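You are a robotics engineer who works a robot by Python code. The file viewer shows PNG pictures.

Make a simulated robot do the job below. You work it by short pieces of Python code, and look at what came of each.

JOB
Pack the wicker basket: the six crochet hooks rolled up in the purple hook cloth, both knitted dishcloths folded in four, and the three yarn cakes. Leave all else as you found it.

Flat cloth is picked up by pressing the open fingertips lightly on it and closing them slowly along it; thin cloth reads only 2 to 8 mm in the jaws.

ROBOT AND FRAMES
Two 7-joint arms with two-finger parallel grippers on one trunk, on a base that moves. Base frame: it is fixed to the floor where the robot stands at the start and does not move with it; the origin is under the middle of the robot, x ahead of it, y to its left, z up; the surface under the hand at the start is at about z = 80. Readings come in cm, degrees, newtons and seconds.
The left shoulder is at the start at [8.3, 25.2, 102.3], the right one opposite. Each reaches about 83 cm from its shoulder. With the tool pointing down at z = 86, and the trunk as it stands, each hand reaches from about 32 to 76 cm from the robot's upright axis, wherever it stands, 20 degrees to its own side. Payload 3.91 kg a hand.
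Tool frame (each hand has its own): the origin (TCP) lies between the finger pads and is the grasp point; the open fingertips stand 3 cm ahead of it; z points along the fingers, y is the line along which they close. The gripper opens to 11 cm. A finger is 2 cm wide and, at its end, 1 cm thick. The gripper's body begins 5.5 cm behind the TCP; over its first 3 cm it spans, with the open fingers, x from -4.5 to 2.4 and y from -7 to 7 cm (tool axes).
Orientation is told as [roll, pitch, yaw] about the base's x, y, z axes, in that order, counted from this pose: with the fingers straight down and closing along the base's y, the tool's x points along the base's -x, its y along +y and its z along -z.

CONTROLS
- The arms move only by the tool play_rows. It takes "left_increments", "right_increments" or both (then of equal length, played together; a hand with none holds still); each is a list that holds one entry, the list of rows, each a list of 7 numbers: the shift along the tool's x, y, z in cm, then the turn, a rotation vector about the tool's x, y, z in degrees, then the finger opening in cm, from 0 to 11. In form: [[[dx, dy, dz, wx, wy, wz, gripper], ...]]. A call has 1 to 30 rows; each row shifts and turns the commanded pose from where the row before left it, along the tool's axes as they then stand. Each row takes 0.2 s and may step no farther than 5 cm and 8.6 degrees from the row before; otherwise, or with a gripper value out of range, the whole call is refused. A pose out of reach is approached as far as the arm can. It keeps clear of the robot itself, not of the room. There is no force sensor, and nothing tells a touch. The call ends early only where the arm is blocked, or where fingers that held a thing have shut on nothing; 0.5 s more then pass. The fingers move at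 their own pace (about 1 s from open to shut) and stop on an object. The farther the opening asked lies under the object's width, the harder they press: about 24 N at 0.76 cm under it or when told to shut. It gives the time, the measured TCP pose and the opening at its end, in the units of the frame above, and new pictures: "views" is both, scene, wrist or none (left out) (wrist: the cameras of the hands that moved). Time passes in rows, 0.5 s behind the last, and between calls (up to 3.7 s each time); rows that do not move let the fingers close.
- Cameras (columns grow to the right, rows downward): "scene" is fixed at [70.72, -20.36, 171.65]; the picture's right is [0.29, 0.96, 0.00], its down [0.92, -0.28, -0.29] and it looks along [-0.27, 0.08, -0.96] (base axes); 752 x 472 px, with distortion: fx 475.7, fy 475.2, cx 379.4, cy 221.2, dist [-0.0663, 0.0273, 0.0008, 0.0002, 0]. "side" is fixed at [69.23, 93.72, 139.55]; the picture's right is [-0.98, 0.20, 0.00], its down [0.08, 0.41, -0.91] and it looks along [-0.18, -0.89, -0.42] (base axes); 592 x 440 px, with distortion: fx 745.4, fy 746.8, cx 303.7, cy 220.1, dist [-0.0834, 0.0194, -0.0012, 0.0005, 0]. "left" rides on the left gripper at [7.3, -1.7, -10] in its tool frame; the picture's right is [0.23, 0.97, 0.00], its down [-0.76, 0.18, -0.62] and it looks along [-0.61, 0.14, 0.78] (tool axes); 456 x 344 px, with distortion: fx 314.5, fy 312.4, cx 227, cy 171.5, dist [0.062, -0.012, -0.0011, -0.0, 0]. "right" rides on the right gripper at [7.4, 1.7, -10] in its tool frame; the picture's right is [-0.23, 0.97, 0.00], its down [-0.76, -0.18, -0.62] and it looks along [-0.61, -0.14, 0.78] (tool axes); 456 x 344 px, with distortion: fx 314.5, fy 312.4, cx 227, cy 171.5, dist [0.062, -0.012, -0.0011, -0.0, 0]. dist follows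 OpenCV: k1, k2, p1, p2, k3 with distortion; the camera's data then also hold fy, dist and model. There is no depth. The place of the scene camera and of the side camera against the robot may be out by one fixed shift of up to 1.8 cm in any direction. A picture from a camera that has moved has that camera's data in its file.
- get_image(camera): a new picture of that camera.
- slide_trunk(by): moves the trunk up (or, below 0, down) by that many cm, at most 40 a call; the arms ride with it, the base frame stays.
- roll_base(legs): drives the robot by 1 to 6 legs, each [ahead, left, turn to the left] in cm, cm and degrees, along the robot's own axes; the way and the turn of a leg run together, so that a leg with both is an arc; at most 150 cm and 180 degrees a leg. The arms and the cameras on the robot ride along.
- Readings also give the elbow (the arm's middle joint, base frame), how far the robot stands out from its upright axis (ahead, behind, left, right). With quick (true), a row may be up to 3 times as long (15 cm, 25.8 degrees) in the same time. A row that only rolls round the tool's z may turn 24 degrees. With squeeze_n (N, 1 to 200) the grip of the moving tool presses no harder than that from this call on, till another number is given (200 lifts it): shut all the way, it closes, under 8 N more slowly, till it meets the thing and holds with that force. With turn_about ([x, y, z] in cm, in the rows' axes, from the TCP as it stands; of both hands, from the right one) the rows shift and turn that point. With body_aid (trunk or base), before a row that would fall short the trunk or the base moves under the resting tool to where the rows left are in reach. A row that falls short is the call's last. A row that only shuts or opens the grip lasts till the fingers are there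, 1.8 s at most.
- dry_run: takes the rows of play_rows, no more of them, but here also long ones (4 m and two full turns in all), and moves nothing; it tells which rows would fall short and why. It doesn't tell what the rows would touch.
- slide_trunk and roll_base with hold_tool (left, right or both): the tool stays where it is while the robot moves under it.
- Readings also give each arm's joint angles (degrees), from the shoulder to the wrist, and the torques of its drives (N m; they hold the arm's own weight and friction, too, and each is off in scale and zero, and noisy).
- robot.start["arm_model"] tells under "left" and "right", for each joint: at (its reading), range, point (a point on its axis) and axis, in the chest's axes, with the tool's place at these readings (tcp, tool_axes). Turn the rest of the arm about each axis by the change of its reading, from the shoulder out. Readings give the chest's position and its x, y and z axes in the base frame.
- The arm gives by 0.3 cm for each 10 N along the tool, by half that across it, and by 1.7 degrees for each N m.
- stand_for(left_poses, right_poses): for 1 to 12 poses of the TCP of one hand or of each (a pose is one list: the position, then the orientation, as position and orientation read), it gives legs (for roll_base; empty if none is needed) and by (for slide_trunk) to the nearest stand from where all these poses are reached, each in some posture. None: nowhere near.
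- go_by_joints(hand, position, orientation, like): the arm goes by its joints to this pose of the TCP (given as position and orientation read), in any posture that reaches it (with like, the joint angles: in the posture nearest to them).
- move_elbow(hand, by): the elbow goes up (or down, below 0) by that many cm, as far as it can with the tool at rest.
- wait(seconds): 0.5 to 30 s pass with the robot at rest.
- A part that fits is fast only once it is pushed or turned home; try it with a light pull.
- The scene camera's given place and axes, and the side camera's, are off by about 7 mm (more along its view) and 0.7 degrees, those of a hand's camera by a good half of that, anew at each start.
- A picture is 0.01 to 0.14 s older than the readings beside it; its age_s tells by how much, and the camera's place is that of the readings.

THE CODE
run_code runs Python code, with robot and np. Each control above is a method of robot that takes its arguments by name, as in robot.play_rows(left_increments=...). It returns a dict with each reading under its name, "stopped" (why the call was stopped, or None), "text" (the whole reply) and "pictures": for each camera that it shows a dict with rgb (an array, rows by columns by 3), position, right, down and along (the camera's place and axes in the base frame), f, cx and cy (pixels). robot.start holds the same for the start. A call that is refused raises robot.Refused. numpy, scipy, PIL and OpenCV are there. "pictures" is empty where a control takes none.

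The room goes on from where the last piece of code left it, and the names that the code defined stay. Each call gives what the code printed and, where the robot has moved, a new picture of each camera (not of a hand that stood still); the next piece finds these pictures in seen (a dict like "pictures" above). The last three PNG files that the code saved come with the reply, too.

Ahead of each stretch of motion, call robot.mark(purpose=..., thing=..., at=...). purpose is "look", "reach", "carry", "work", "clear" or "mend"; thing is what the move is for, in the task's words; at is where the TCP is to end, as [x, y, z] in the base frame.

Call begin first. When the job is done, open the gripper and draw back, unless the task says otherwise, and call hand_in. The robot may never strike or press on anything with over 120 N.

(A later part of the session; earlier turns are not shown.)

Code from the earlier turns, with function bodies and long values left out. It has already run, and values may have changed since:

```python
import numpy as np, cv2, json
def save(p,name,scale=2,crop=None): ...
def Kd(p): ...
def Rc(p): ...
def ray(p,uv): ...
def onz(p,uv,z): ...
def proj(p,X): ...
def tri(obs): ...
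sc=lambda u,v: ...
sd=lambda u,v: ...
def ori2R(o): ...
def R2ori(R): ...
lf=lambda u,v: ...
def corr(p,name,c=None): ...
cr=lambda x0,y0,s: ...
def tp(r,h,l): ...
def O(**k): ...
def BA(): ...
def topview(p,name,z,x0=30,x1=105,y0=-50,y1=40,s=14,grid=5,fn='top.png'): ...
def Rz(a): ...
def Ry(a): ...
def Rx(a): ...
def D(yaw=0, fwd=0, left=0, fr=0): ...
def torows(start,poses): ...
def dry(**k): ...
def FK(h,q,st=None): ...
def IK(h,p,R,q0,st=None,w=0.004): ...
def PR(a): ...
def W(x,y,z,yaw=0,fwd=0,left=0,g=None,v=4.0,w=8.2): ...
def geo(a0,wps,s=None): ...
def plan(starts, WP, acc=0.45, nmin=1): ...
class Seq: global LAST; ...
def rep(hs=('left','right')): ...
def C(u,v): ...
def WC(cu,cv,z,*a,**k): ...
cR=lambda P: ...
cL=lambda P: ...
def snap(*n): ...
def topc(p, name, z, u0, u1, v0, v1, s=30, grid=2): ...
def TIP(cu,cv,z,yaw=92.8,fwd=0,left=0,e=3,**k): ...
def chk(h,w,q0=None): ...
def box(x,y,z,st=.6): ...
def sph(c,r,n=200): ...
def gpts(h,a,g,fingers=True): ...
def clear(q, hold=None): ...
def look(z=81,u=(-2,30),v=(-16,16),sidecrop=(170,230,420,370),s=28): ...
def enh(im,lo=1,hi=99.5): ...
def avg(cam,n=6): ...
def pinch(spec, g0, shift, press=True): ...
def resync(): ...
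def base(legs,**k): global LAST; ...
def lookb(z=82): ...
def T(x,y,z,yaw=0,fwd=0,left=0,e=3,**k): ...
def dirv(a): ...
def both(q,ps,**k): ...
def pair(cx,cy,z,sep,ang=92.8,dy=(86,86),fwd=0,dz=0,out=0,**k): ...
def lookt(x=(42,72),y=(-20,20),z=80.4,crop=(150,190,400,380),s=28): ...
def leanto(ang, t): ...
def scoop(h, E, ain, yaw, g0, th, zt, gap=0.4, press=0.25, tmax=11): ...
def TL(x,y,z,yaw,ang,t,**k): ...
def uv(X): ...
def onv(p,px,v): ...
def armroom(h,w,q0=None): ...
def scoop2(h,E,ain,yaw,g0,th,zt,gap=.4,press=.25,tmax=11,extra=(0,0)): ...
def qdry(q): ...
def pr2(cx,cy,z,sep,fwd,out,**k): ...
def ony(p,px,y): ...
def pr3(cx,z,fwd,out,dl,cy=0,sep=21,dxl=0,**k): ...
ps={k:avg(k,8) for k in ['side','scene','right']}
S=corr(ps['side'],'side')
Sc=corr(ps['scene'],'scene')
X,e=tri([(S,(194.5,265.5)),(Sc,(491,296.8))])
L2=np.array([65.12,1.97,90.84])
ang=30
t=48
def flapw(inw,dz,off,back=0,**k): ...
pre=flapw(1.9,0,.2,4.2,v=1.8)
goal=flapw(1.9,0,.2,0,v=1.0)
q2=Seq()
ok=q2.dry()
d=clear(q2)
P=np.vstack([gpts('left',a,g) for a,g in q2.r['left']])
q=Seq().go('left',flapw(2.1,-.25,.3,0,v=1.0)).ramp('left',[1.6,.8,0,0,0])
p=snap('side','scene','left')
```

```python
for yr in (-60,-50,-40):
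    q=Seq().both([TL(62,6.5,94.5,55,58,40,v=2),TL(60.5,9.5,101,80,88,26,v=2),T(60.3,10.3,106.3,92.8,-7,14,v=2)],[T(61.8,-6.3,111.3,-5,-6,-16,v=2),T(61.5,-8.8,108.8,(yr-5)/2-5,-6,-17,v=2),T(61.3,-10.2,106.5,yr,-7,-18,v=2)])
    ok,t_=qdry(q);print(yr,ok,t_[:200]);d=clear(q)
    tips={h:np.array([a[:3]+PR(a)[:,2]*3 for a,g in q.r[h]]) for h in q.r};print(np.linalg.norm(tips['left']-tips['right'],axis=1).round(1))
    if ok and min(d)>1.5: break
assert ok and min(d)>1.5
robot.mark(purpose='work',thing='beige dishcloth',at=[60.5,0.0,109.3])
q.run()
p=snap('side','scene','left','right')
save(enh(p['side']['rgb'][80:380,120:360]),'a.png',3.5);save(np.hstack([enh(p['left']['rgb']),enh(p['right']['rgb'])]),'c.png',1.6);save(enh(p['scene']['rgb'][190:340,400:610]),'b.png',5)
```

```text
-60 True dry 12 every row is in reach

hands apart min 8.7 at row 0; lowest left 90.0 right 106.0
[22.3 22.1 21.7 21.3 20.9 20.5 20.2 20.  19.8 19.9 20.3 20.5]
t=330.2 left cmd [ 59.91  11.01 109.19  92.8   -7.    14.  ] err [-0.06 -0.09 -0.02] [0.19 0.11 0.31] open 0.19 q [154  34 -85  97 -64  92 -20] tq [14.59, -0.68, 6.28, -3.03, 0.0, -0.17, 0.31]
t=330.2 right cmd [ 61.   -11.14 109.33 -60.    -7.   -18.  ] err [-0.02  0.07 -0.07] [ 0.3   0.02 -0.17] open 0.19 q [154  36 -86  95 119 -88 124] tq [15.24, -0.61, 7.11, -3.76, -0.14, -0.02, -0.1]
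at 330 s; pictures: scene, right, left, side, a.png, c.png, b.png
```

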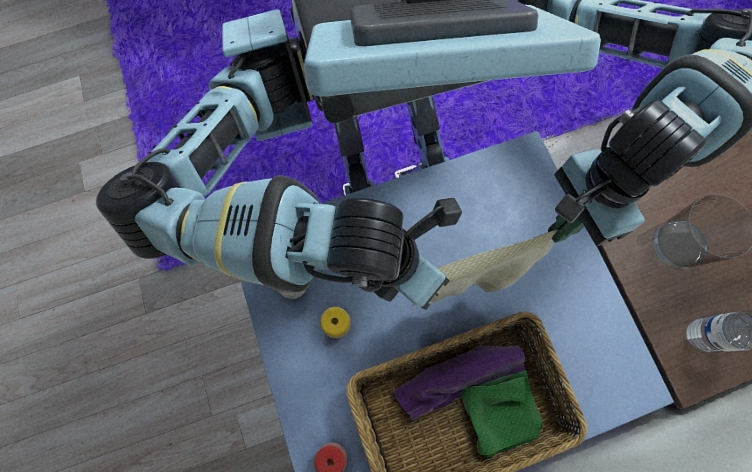

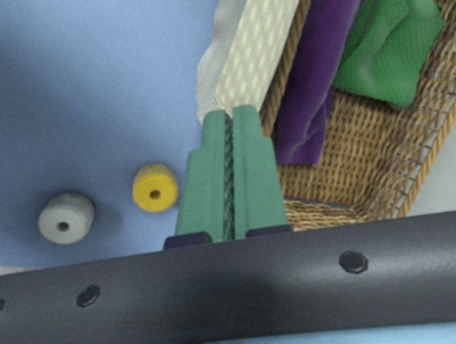

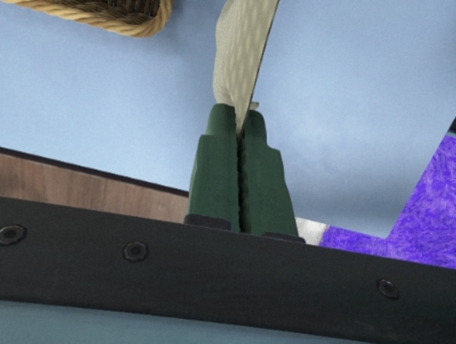

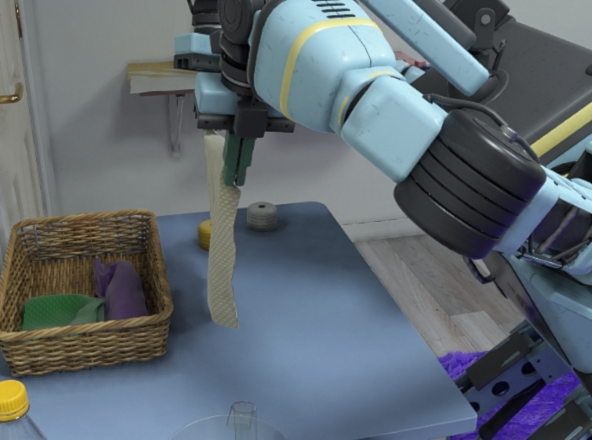

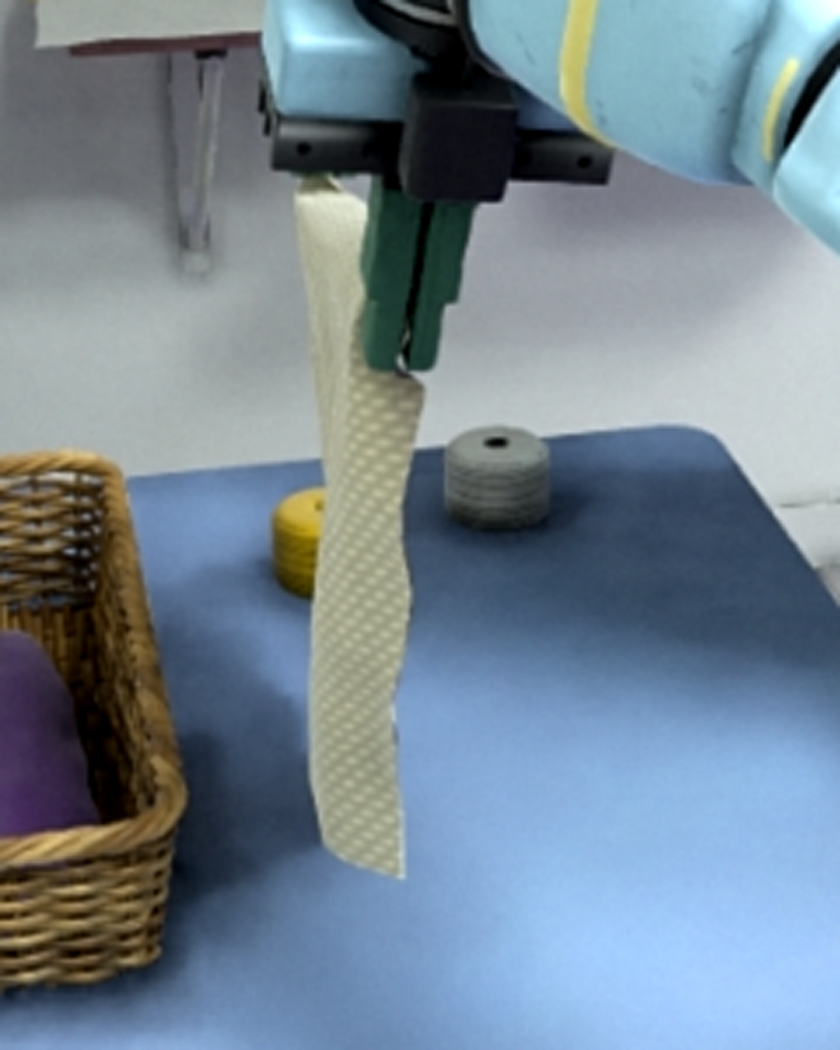

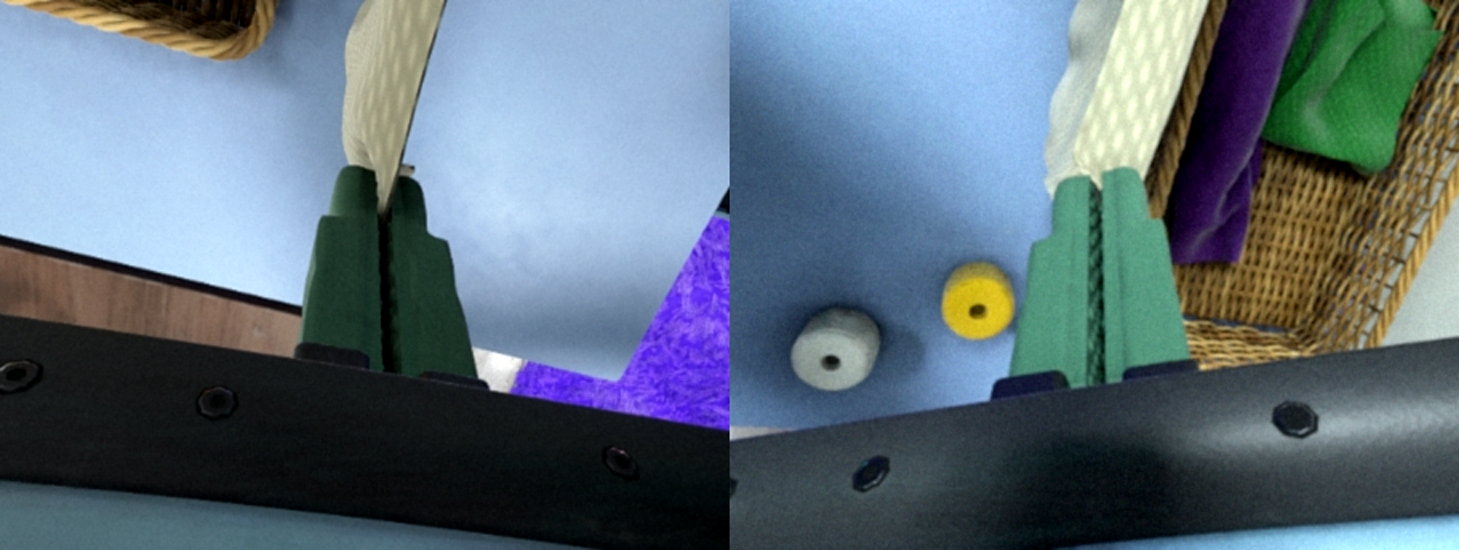

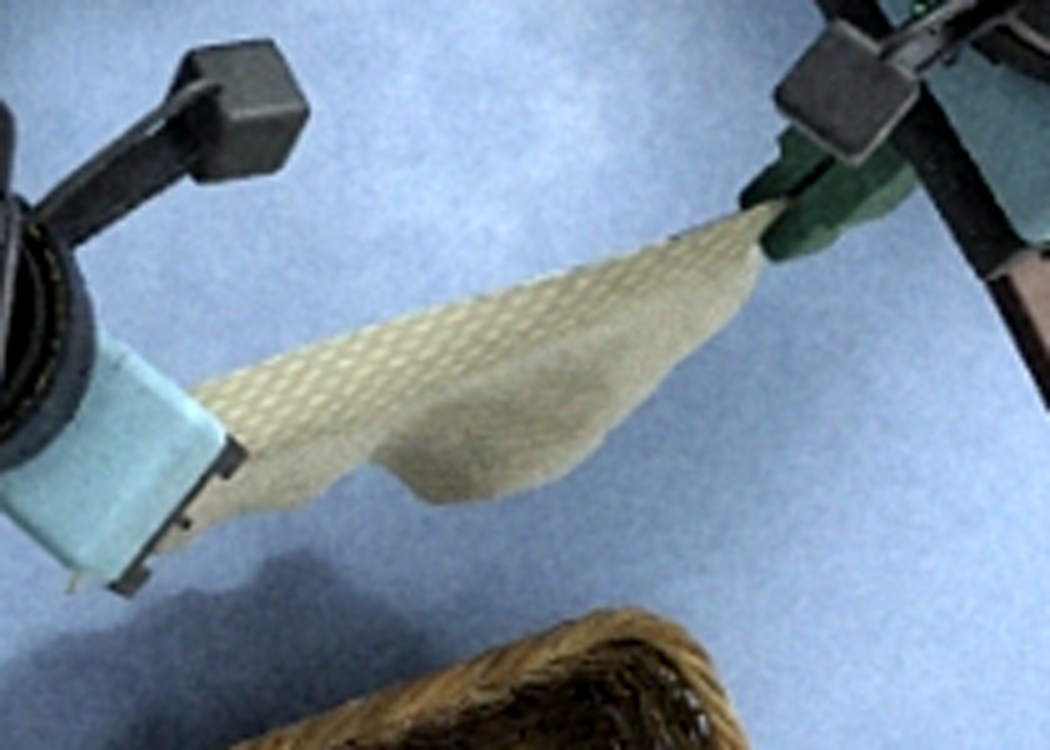

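```python
ps={k:avg(k,6) for k in ['side','scene','left']};S=corr(ps['side'],'side');Sc=corr(ps['scene'],'scene');Lw=corr(ps['left'],'left')
for y in (8,10,12): 
    Y=ony(S,(235.3,330.8),y);print(Y,proj(Lw,Y),proj(Sc,Y))
print(tri([(S,(235.3,330.8)),(Lw,(259,106))]))
for z in (82,83,84,85): print(onz(Sc,(414,308.3),z).round(1))
def pr4(cx,z,fwd,yr=-60,outl=10,outr=14,sep=20.6,dl=0,**k):
    d=dirv(92.8)*sep/2
    return T(cx+d[0],d[1],z-dl,92.8,fwd,outl,**k),T(cx-d[0],-d[1],z,yr,fwd,-outr,**k)
q=both(Seq(),[pr4(61.2,104.8,-7,outl=14,outr=18,v=1.5),pr4(59.6,102.8,-6,outl=13,outr=17,v=1.7),pr4(54.5,100,-2,v=2),pr4(48.6,96,4,v=2),pr4(43.6,91.6,12,v=2)])
print(qdry(q),min(clear(q)))
```

```text
[60.5  8.  83.4] [[246.95  47.25]] [[503.65 270.83]]
[60.7 10.  84.7] [[239.42  66.63]] [[515.57 267.46]]
[60.9 12.  86. ] [[231.76  86.29]] [[527.77 264.01]]
(array([59.25, 12.93, 86.77]), [1.72, 1.72])
[ 62.2 -10.4  82. ]
[ 62.3 -10.5  83. ]
[ 62.4 -10.6  84. ]
[ 62.5 -10.7  85. ]
hands apart min 7.6 at row 7; lowest left 91.2 right 91.2
(True, 'dry 14 every row is in reach\n') 7.573545354749244
at 333 s; pictures: scene, side
```

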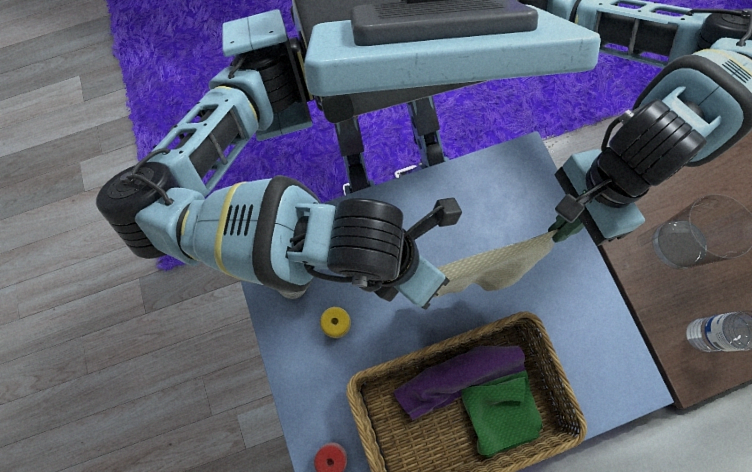

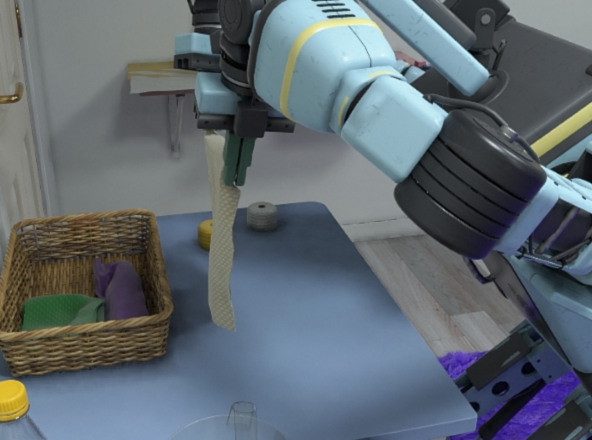

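```python
for l in (-12,-8,-4,0):
    q=Seq().both([T(60.3,10.5,105.2,82,-7,l,v=1.5,w=6)],[T(61.3,-10.2,105.0,-60,-7,-24,v=1.5,w=6)])
    ok,t_=qdry(q);d=clear(q);print(l,ok,t_[:160])
    if ok and min(d)>2: break
assert ok and min(d)>2
q.run()
p=snap('side','scene','left','right')
save(enh(p['side']['rgb'][80:380,120:360]),'a.png',3.5);save(np.hstack([enh(p['left']['rgb']),enh(p['right']['rgb'])]),'c.png',1.6);save(enh(p['scene']['rgb'][190:340,400:610]),'b.png',5)
```

```text
hands apart min 5.4 at row 5; lowest left 104.9 right 104.4
-12 True dry 6 every row is in reach

t=334.3 left cmd [ 59.97   9.86 108.11  82.    -7.   -12.  ] err [-0.11 -0.01  0.04] [ 0.05 -0.13  0.19] open 0.19 q [158  20 -92  90 -69 109 -28] tq [14.81, 1.29, 5.52, -2.86, -0.26, -0.27, 0.28]
t=334.3 right cmd [ 61.03 -11.44 107.72 -60.    -7.   -24.  ] err [-0.04  0.01 -0.04] [ 0.17  0.   -0.12] open 0.19 q [150  40 -85  98 120 -83 123] tq [15.11, -1.56, 7.54, -3.42, 0.11, 0.44, -0.09]
at 334 s; pictures: scene, right, left, side, a.png, c.png, b.png
```

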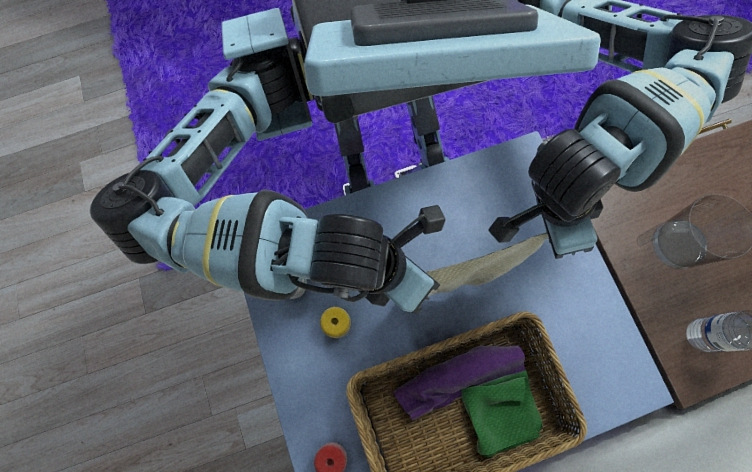

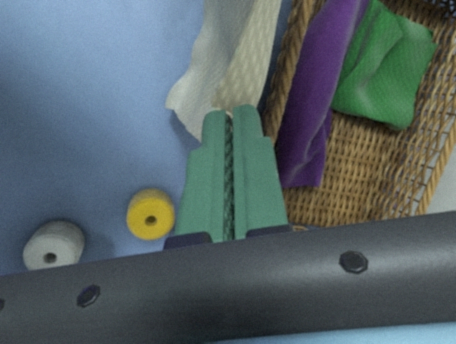

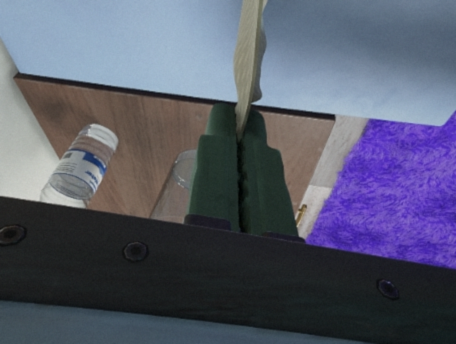

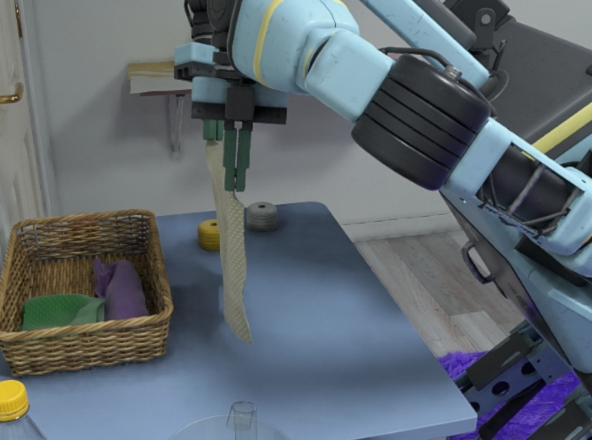

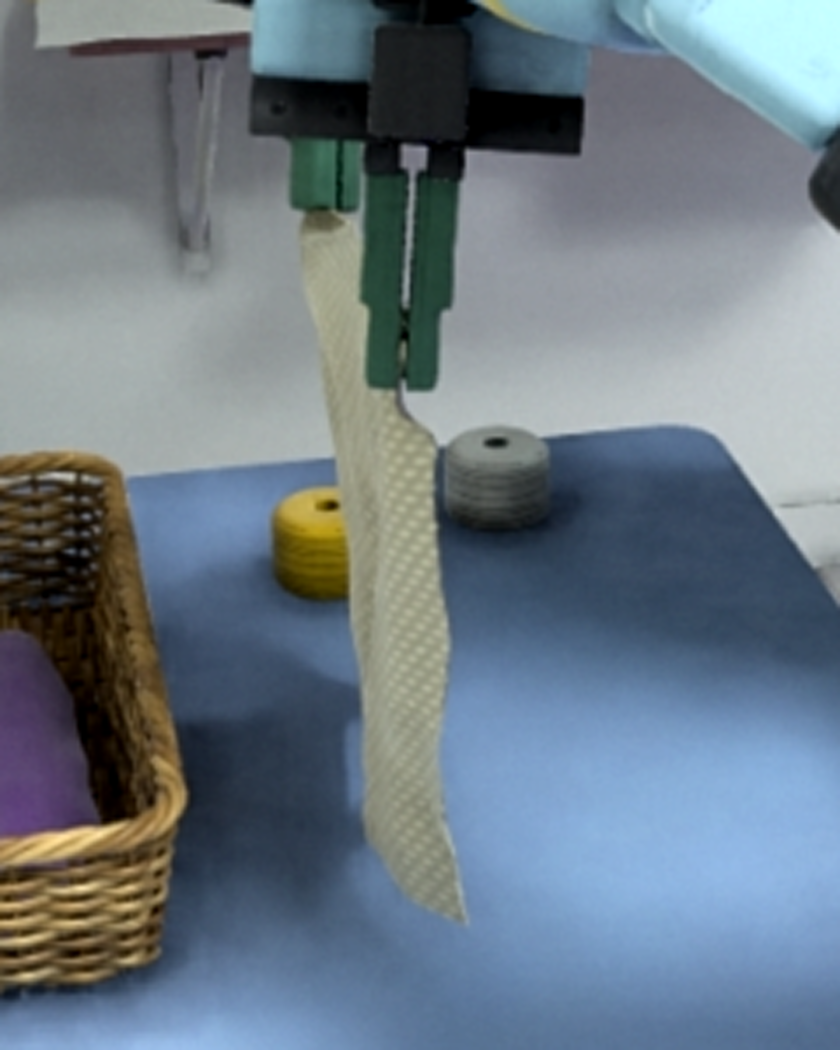

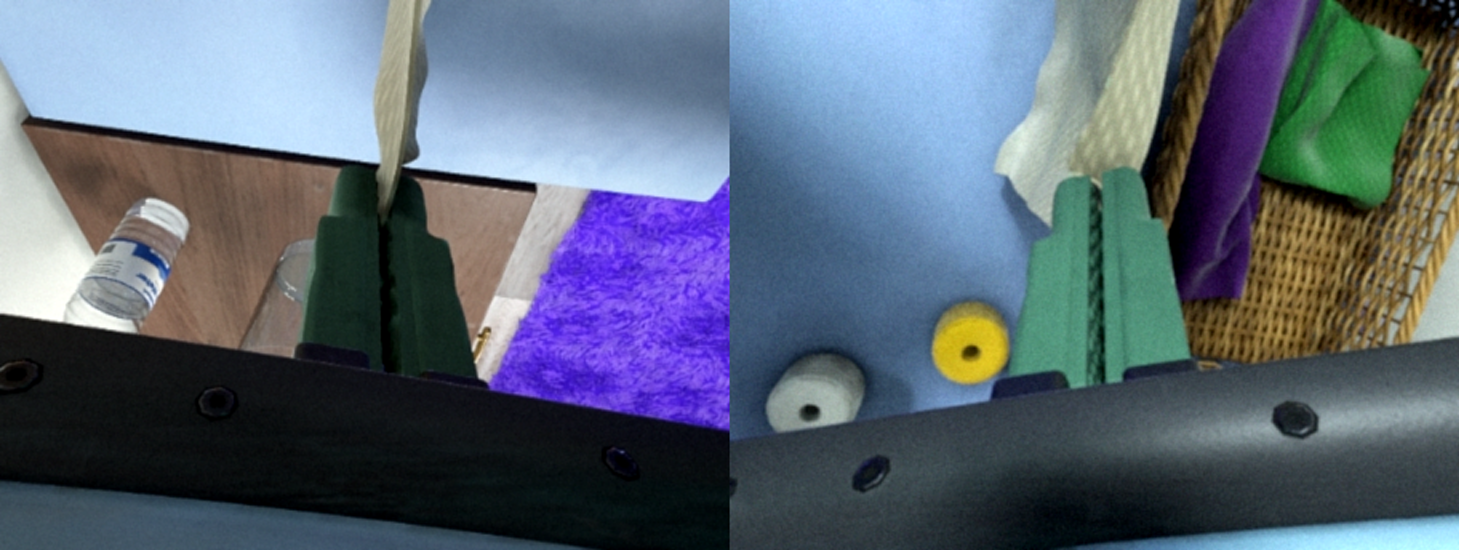

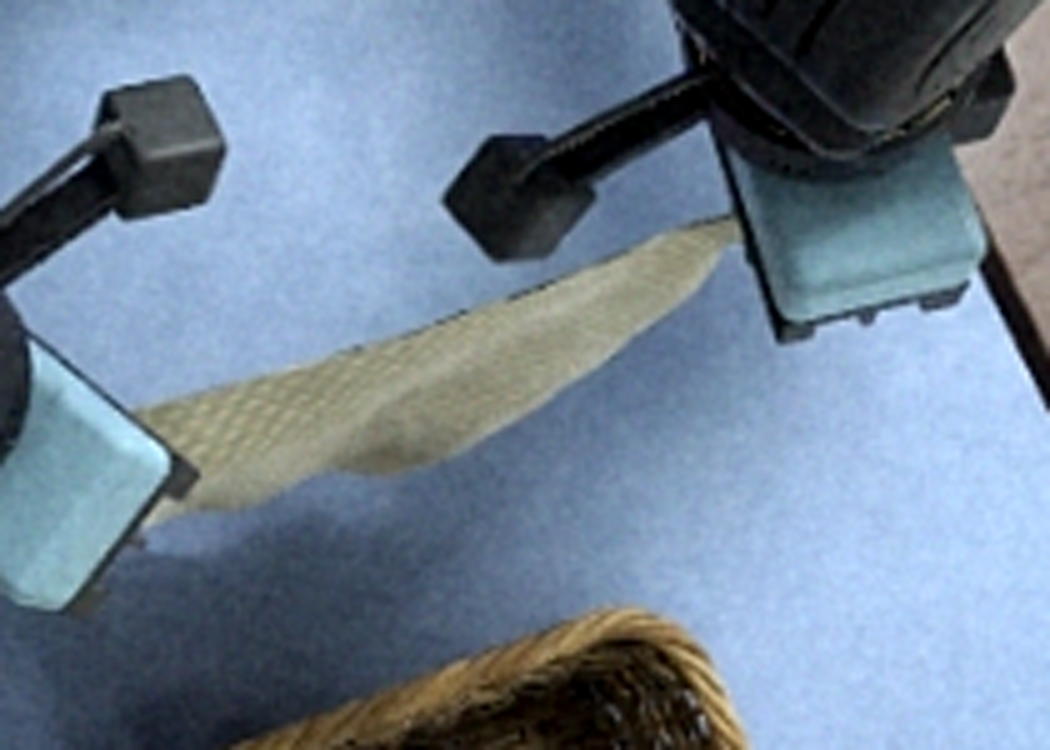

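```python
def pr5(cx,z,fwd,yl=86,outl=-10,outr=22,sep=20.7,**k):
    d=dirv(92.8)*sep/2
    return T(cx+d[0],d[1]+.15,z,yl,fwd,outl,**k),T(cx-d[0],-d[1]+.15,z,-60,fwd,-outr,**k)
q=both(Seq(),[pr5(61.6,104.3,-8,yl=82,outl=-12,outr=24,v=1.2),pr5(59.8,102.4,-7,yl=83,outl=-12,outr=24,v=1.7),pr5(54.5,99.8,-3,v=2),pr5(48.6,95.8,4,v=2),pr5(43.6,91.4,12,v=2)])
assert q.dry() and min(clear(q))>2
robot.mark(purpose='work',thing='beige dishcloth',at=[44.0,0.0,94.3])
q.run()
p=lookt(x=(38,68))
p=snap('left','right');save(np.hstack([enh(p['left']['rgb']),enh(p['right']['rgb'])]),'c.png',1.6)
```

```text
dry 13 every row is in reach
hands apart min 5.4 at row 12; lowest left 91.0 right 91.0
t=338.6 left cmd [ 43.73  10.    94.29  86.    12.   -10.  ] err [-0.09  0.02 -0.04] [ 0.1  -0.15 -0.1 ] open 0.19 q [148  27 -93 124 -56  93   0] tq [12.05, -0.06, 6.09, -1.67, 0.29, -0.11, 0.21]
t=338.6 right cmd [ 44.74 -11.28  94.12 -60.    12.   -22.  ] err [-0.06 -0.04 -0.06] [0.14 0.17 0.03] open 0.19 q [142  49 -91 132 123 -72 143] tq [11.67, -2.04, 6.69, -2.5, 0.42, 0.22, -0.14]
at 339 s; pictures: scene, right, left, side, b.png, a.png, c.png
```

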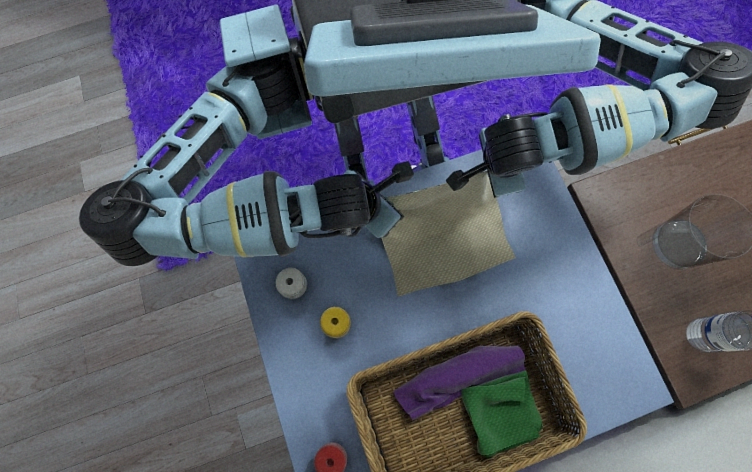

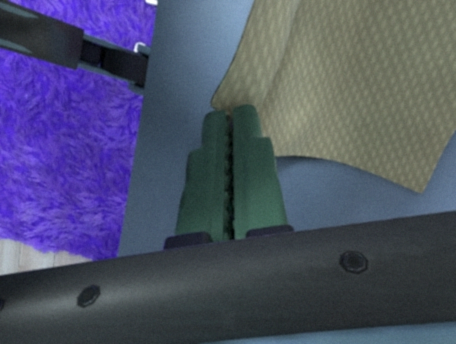

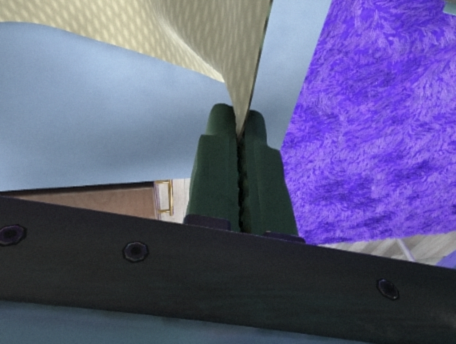

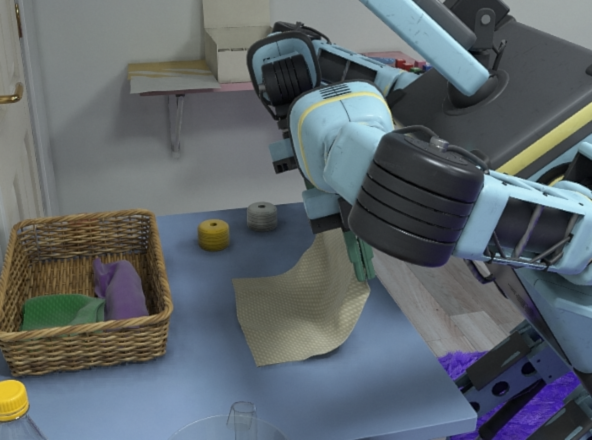

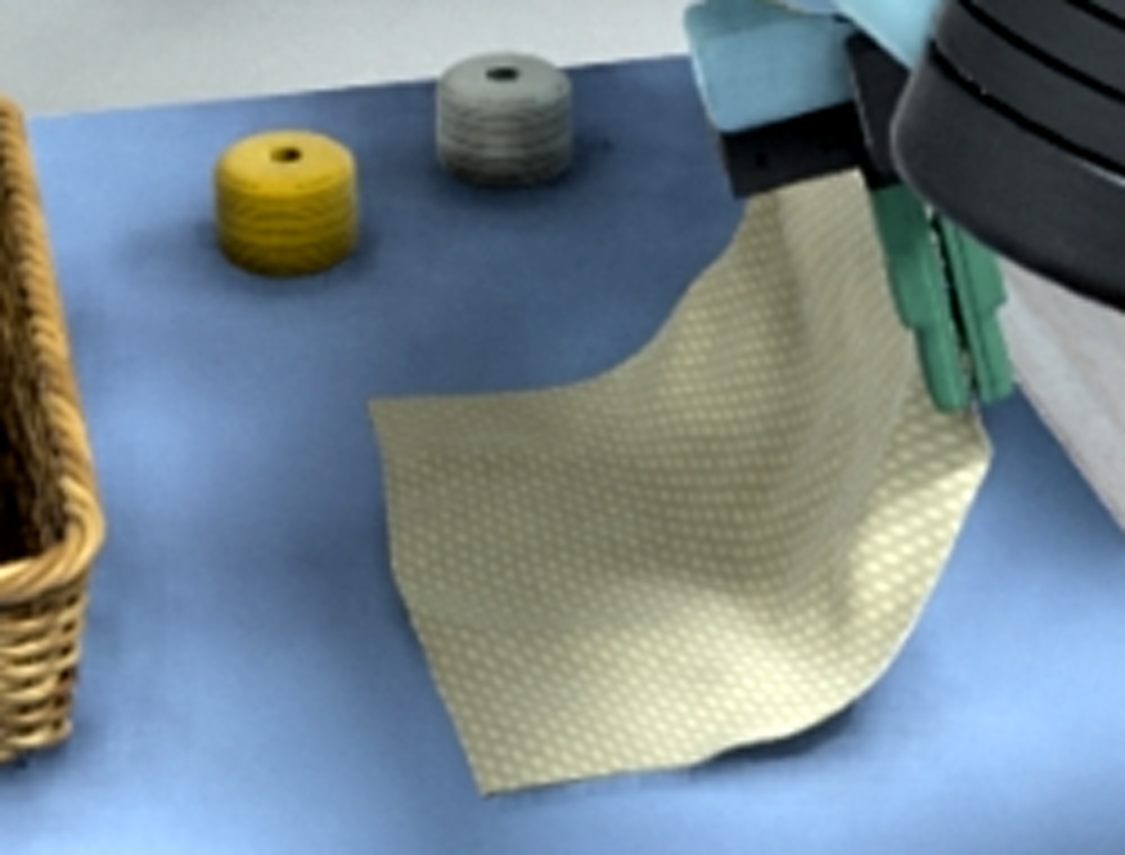

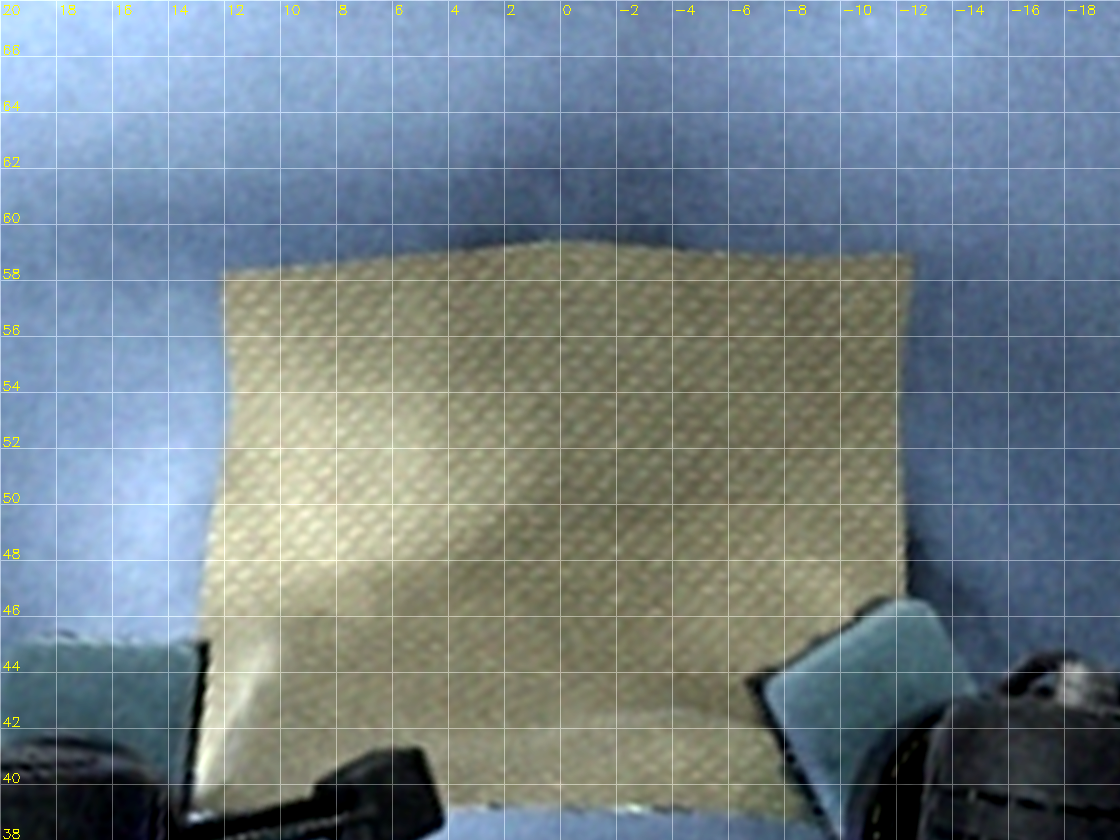

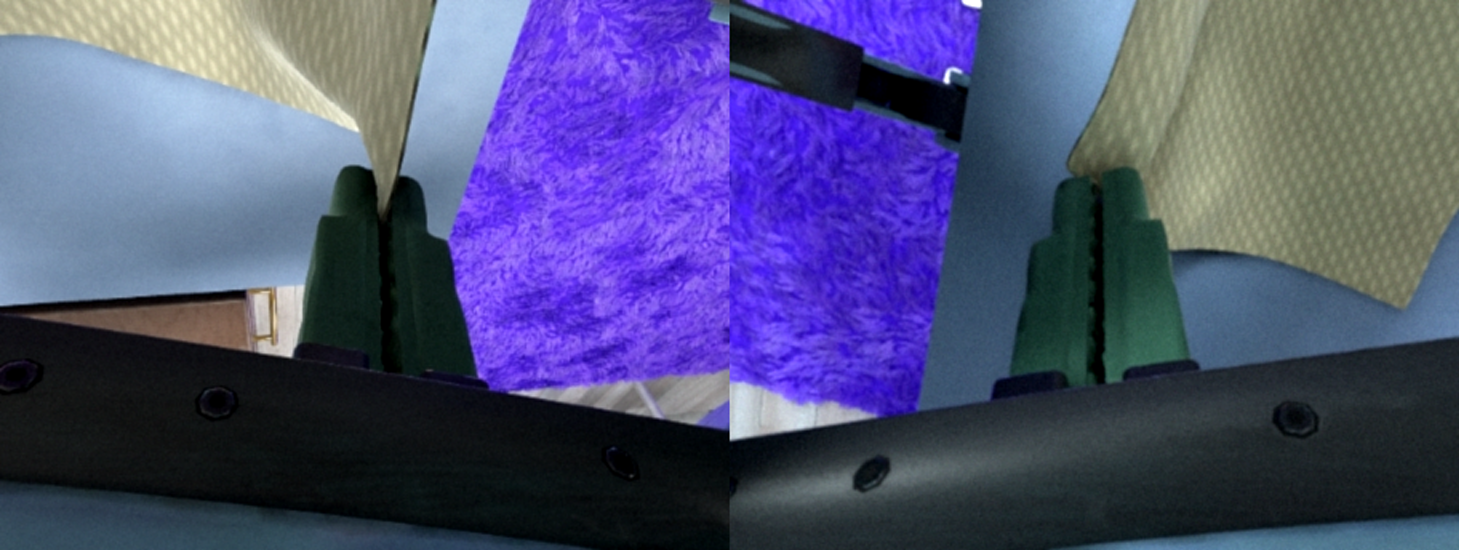

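```python
def pr6(xl,xr,z,fwd,**k): return T(xl,10.4,z,88,fwd,-8,**k),T(xr,-10.4,z,-60,fwd,-20,**k)
q=both(Seq(),[pr6(47.2,48.2,90.2,17,v=1.8),pr6(51.6,52.6,87.6,22,v=1.8),pr6(54.0,55.0,84.4,24,v=1.5),pr6(54.7,55.7,81.8,24,v=1.1)])
assert q.dry() and min(clear(q))>2
P=np.vstack([gpts(h,a,.3) for h in q.r for a,g in q.r[h]]);print('hands: max x below 89:',P[P[:,2]<89][:,0].max())
print('to yellow cake',np.linalg.norm(np.c_[np.maximum(np.linalg.norm(P[:,:2]-[60.4,-25.4],axis=1)-2.8,0),np.maximum(P[:,2]-84.4,0)],axis=1).min())
robot.mark(purpose='work',thing='beige dishcloth',at=[56.4,0.0,84.5])
q.run()
p=lookt(x=(38,68))
p=snap('left','right');save(np.hstack([enh(p['left']['rgb']),enh(p['right']['rgb'])]),'c.png',1.6)
```

```text
dry 12 every row is in reach
hands apart min 5.3 at row 8; lowest left 81.3 right 81.1
hands: max x below 89: 66.62198663845925
to yellow cake 6.118859030938841
t=341.4 left cmd [55.93 10.04 84.51 88.   24.   -8.  ] err [ 0.01 -0.    0.01] [-0.12  0.02  0.27] open 0.19 q [ 133   23 -102   94  -63   96  -24] tq [16.4, -0.62, 6.68, -0.11, 0.3, -0.04, 0.22]
t=341.4 right cmd [ 56.9  -11.37  84.38 -60.    24.   -20.  ] err [-0.12  0.02 -0.08] [-0.02 -0.3   0.19] open 0.19 q [128  38 -97 100 122 -79 122] tq [17.08, -0.26, 7.97, -0.49, 0.45, 0.05, -0.04]
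at 341 s; pictures: scene, right, left, side, b.png, a.png, c.png
```

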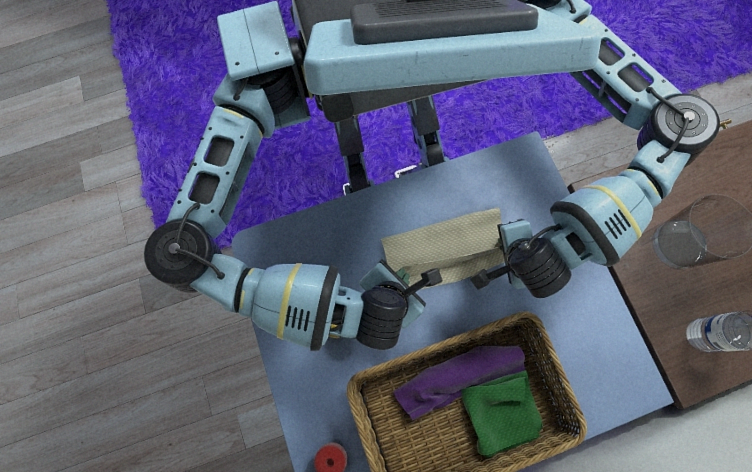

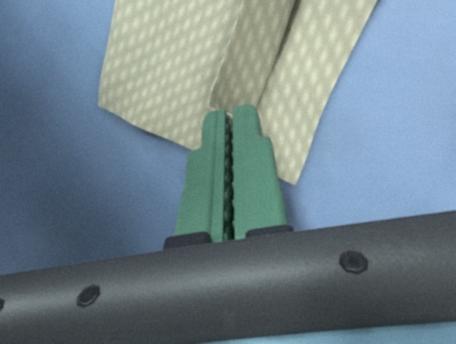

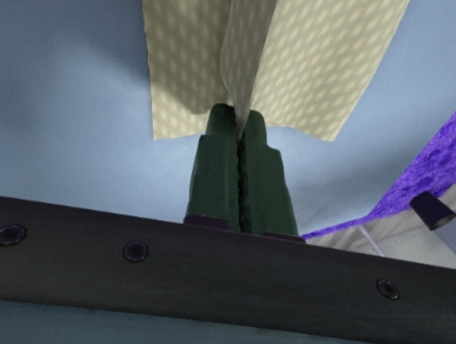

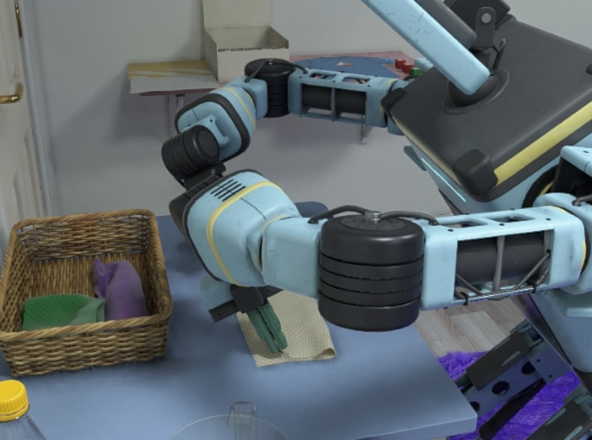

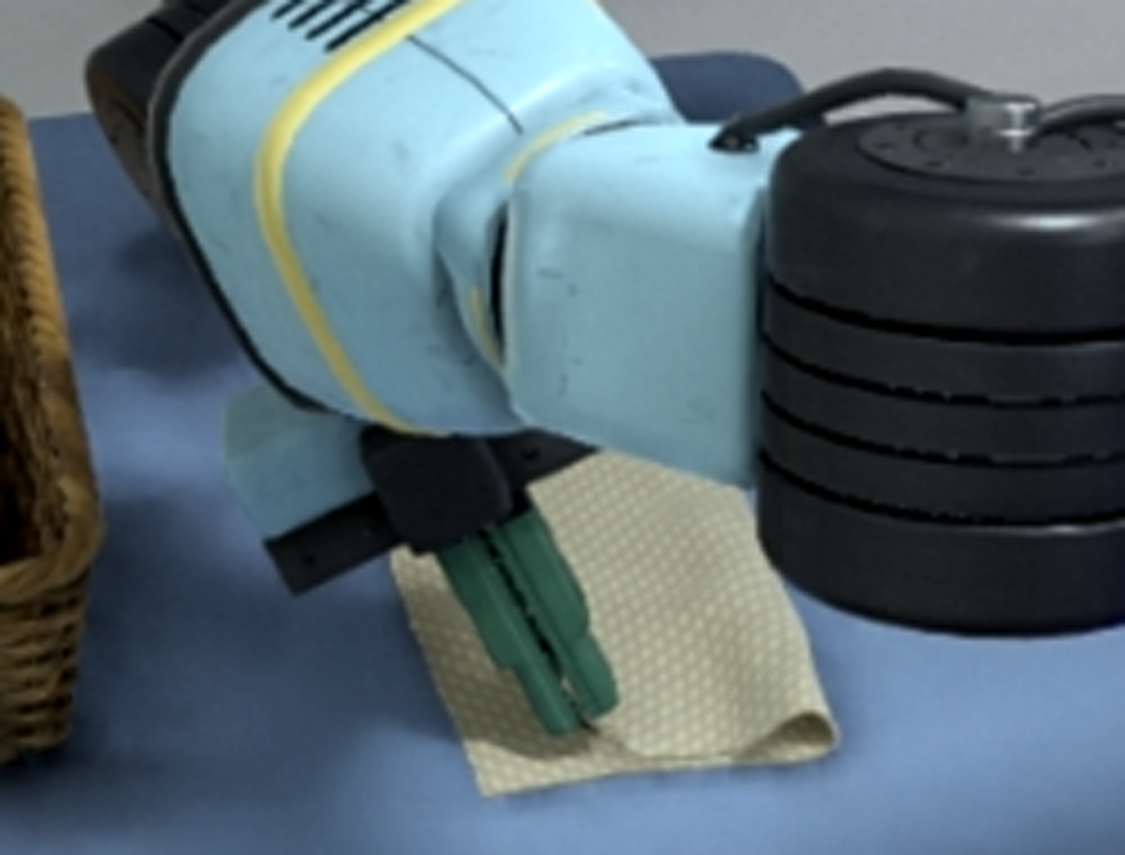

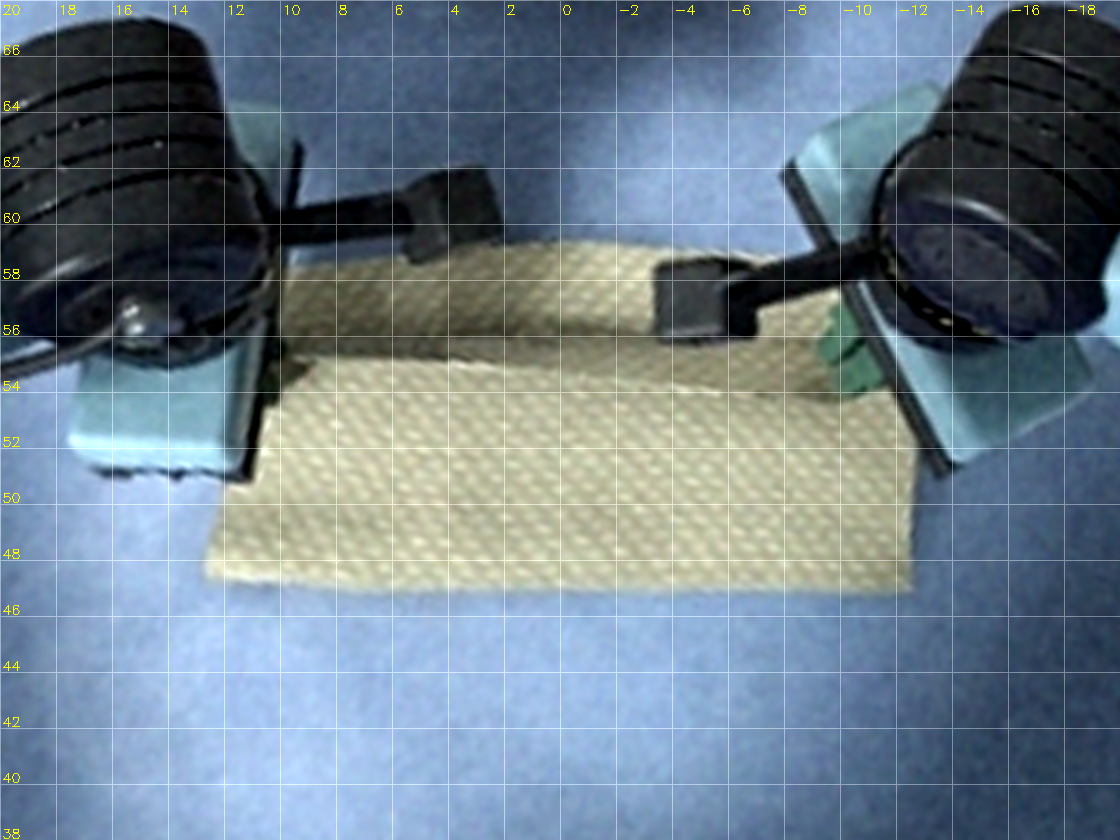

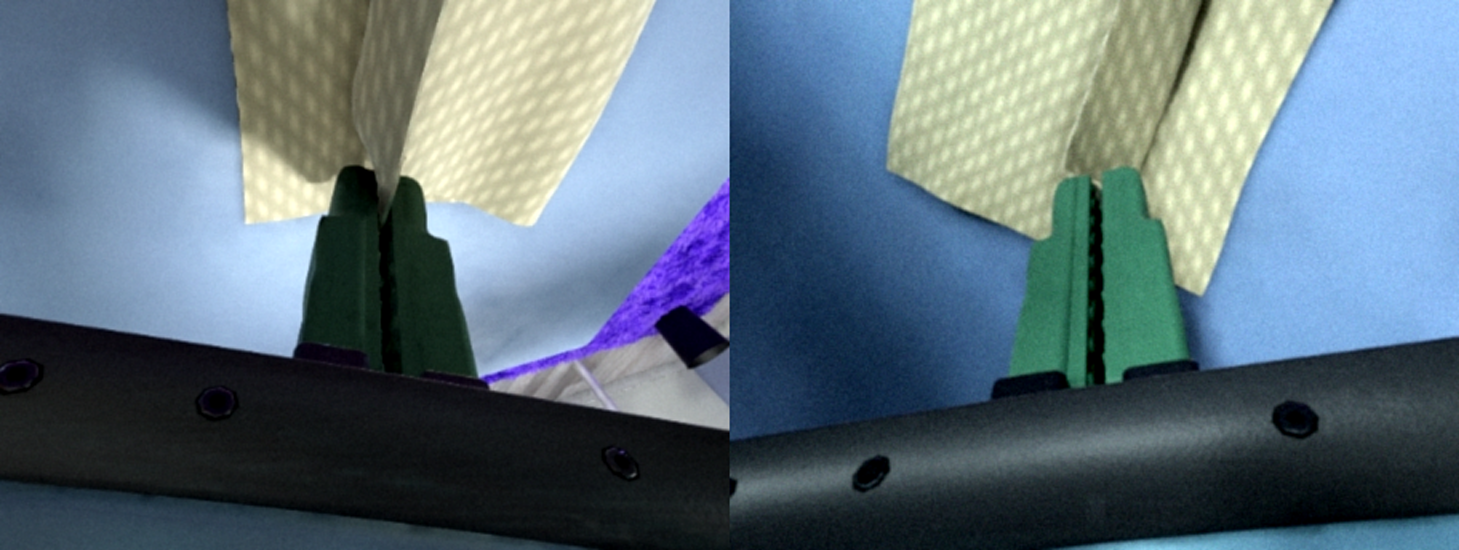

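```python
robot.mark(purpose='clear',thing='beige dishcloth',at=[53.0,-13.0,89.0])
q=Seq().ramp('both',[1.2,2.2,2.8]).both([T(55.5,11,83.6,88,22,-6,v=1.2),T(54.5,15,88,90,16,0,v=2.2),T(48,25,92,92.8,13,6,v=3.2),T(43.5,31.5,92,92.8,12,6,v=3.2)],[T(56.3,-11.3,83.6,-58,22,-20,v=1.2),T(55.5,-12.5,86.5,-42,14,-16,v=2),T(54,-12.6,87,-18,5,-10,g=4.4,v=2),T(53.2,-12.2,85.8,0,0,-6,v=2)])
assert q.dry() and min(clear(q))>2
q.run()
p=lookt(x=(38,68))
pr=avg('right');save(enh(pr['rgb']),'c.png',2.4)
```

```text
dry 16 every row is in reach
hands apart min 5.3 at row 0; lowest left 80.7 right 80.8
t=345.7 left cmd [44.1  31.84 94.92 92.8  12.    6.  ] err [-0.15  0.02  0.03] [ 0.08 -0.16  0.06] open 2.79 q [146  77 -90 131 -59 103 -28] tq [7.99, -4.68, 5.93, -1.3, 0.22, -0.2, 0.3]
t=345.7 right cmd [ 53.22 -12.51  88.78   0.     0.    -6.  ] err [-0.05 -0.02 -0.06] [ 0.11 -0.09 -0.12] open 4.39 q [136  41 -93 123 101 -83  82] tq [13.98, -1.45, 7.27, -1.39, 0.01, 0.2, -0.08]
at 346 s; pictures: scene, right, left, side, b.png, a.png, c.png
```

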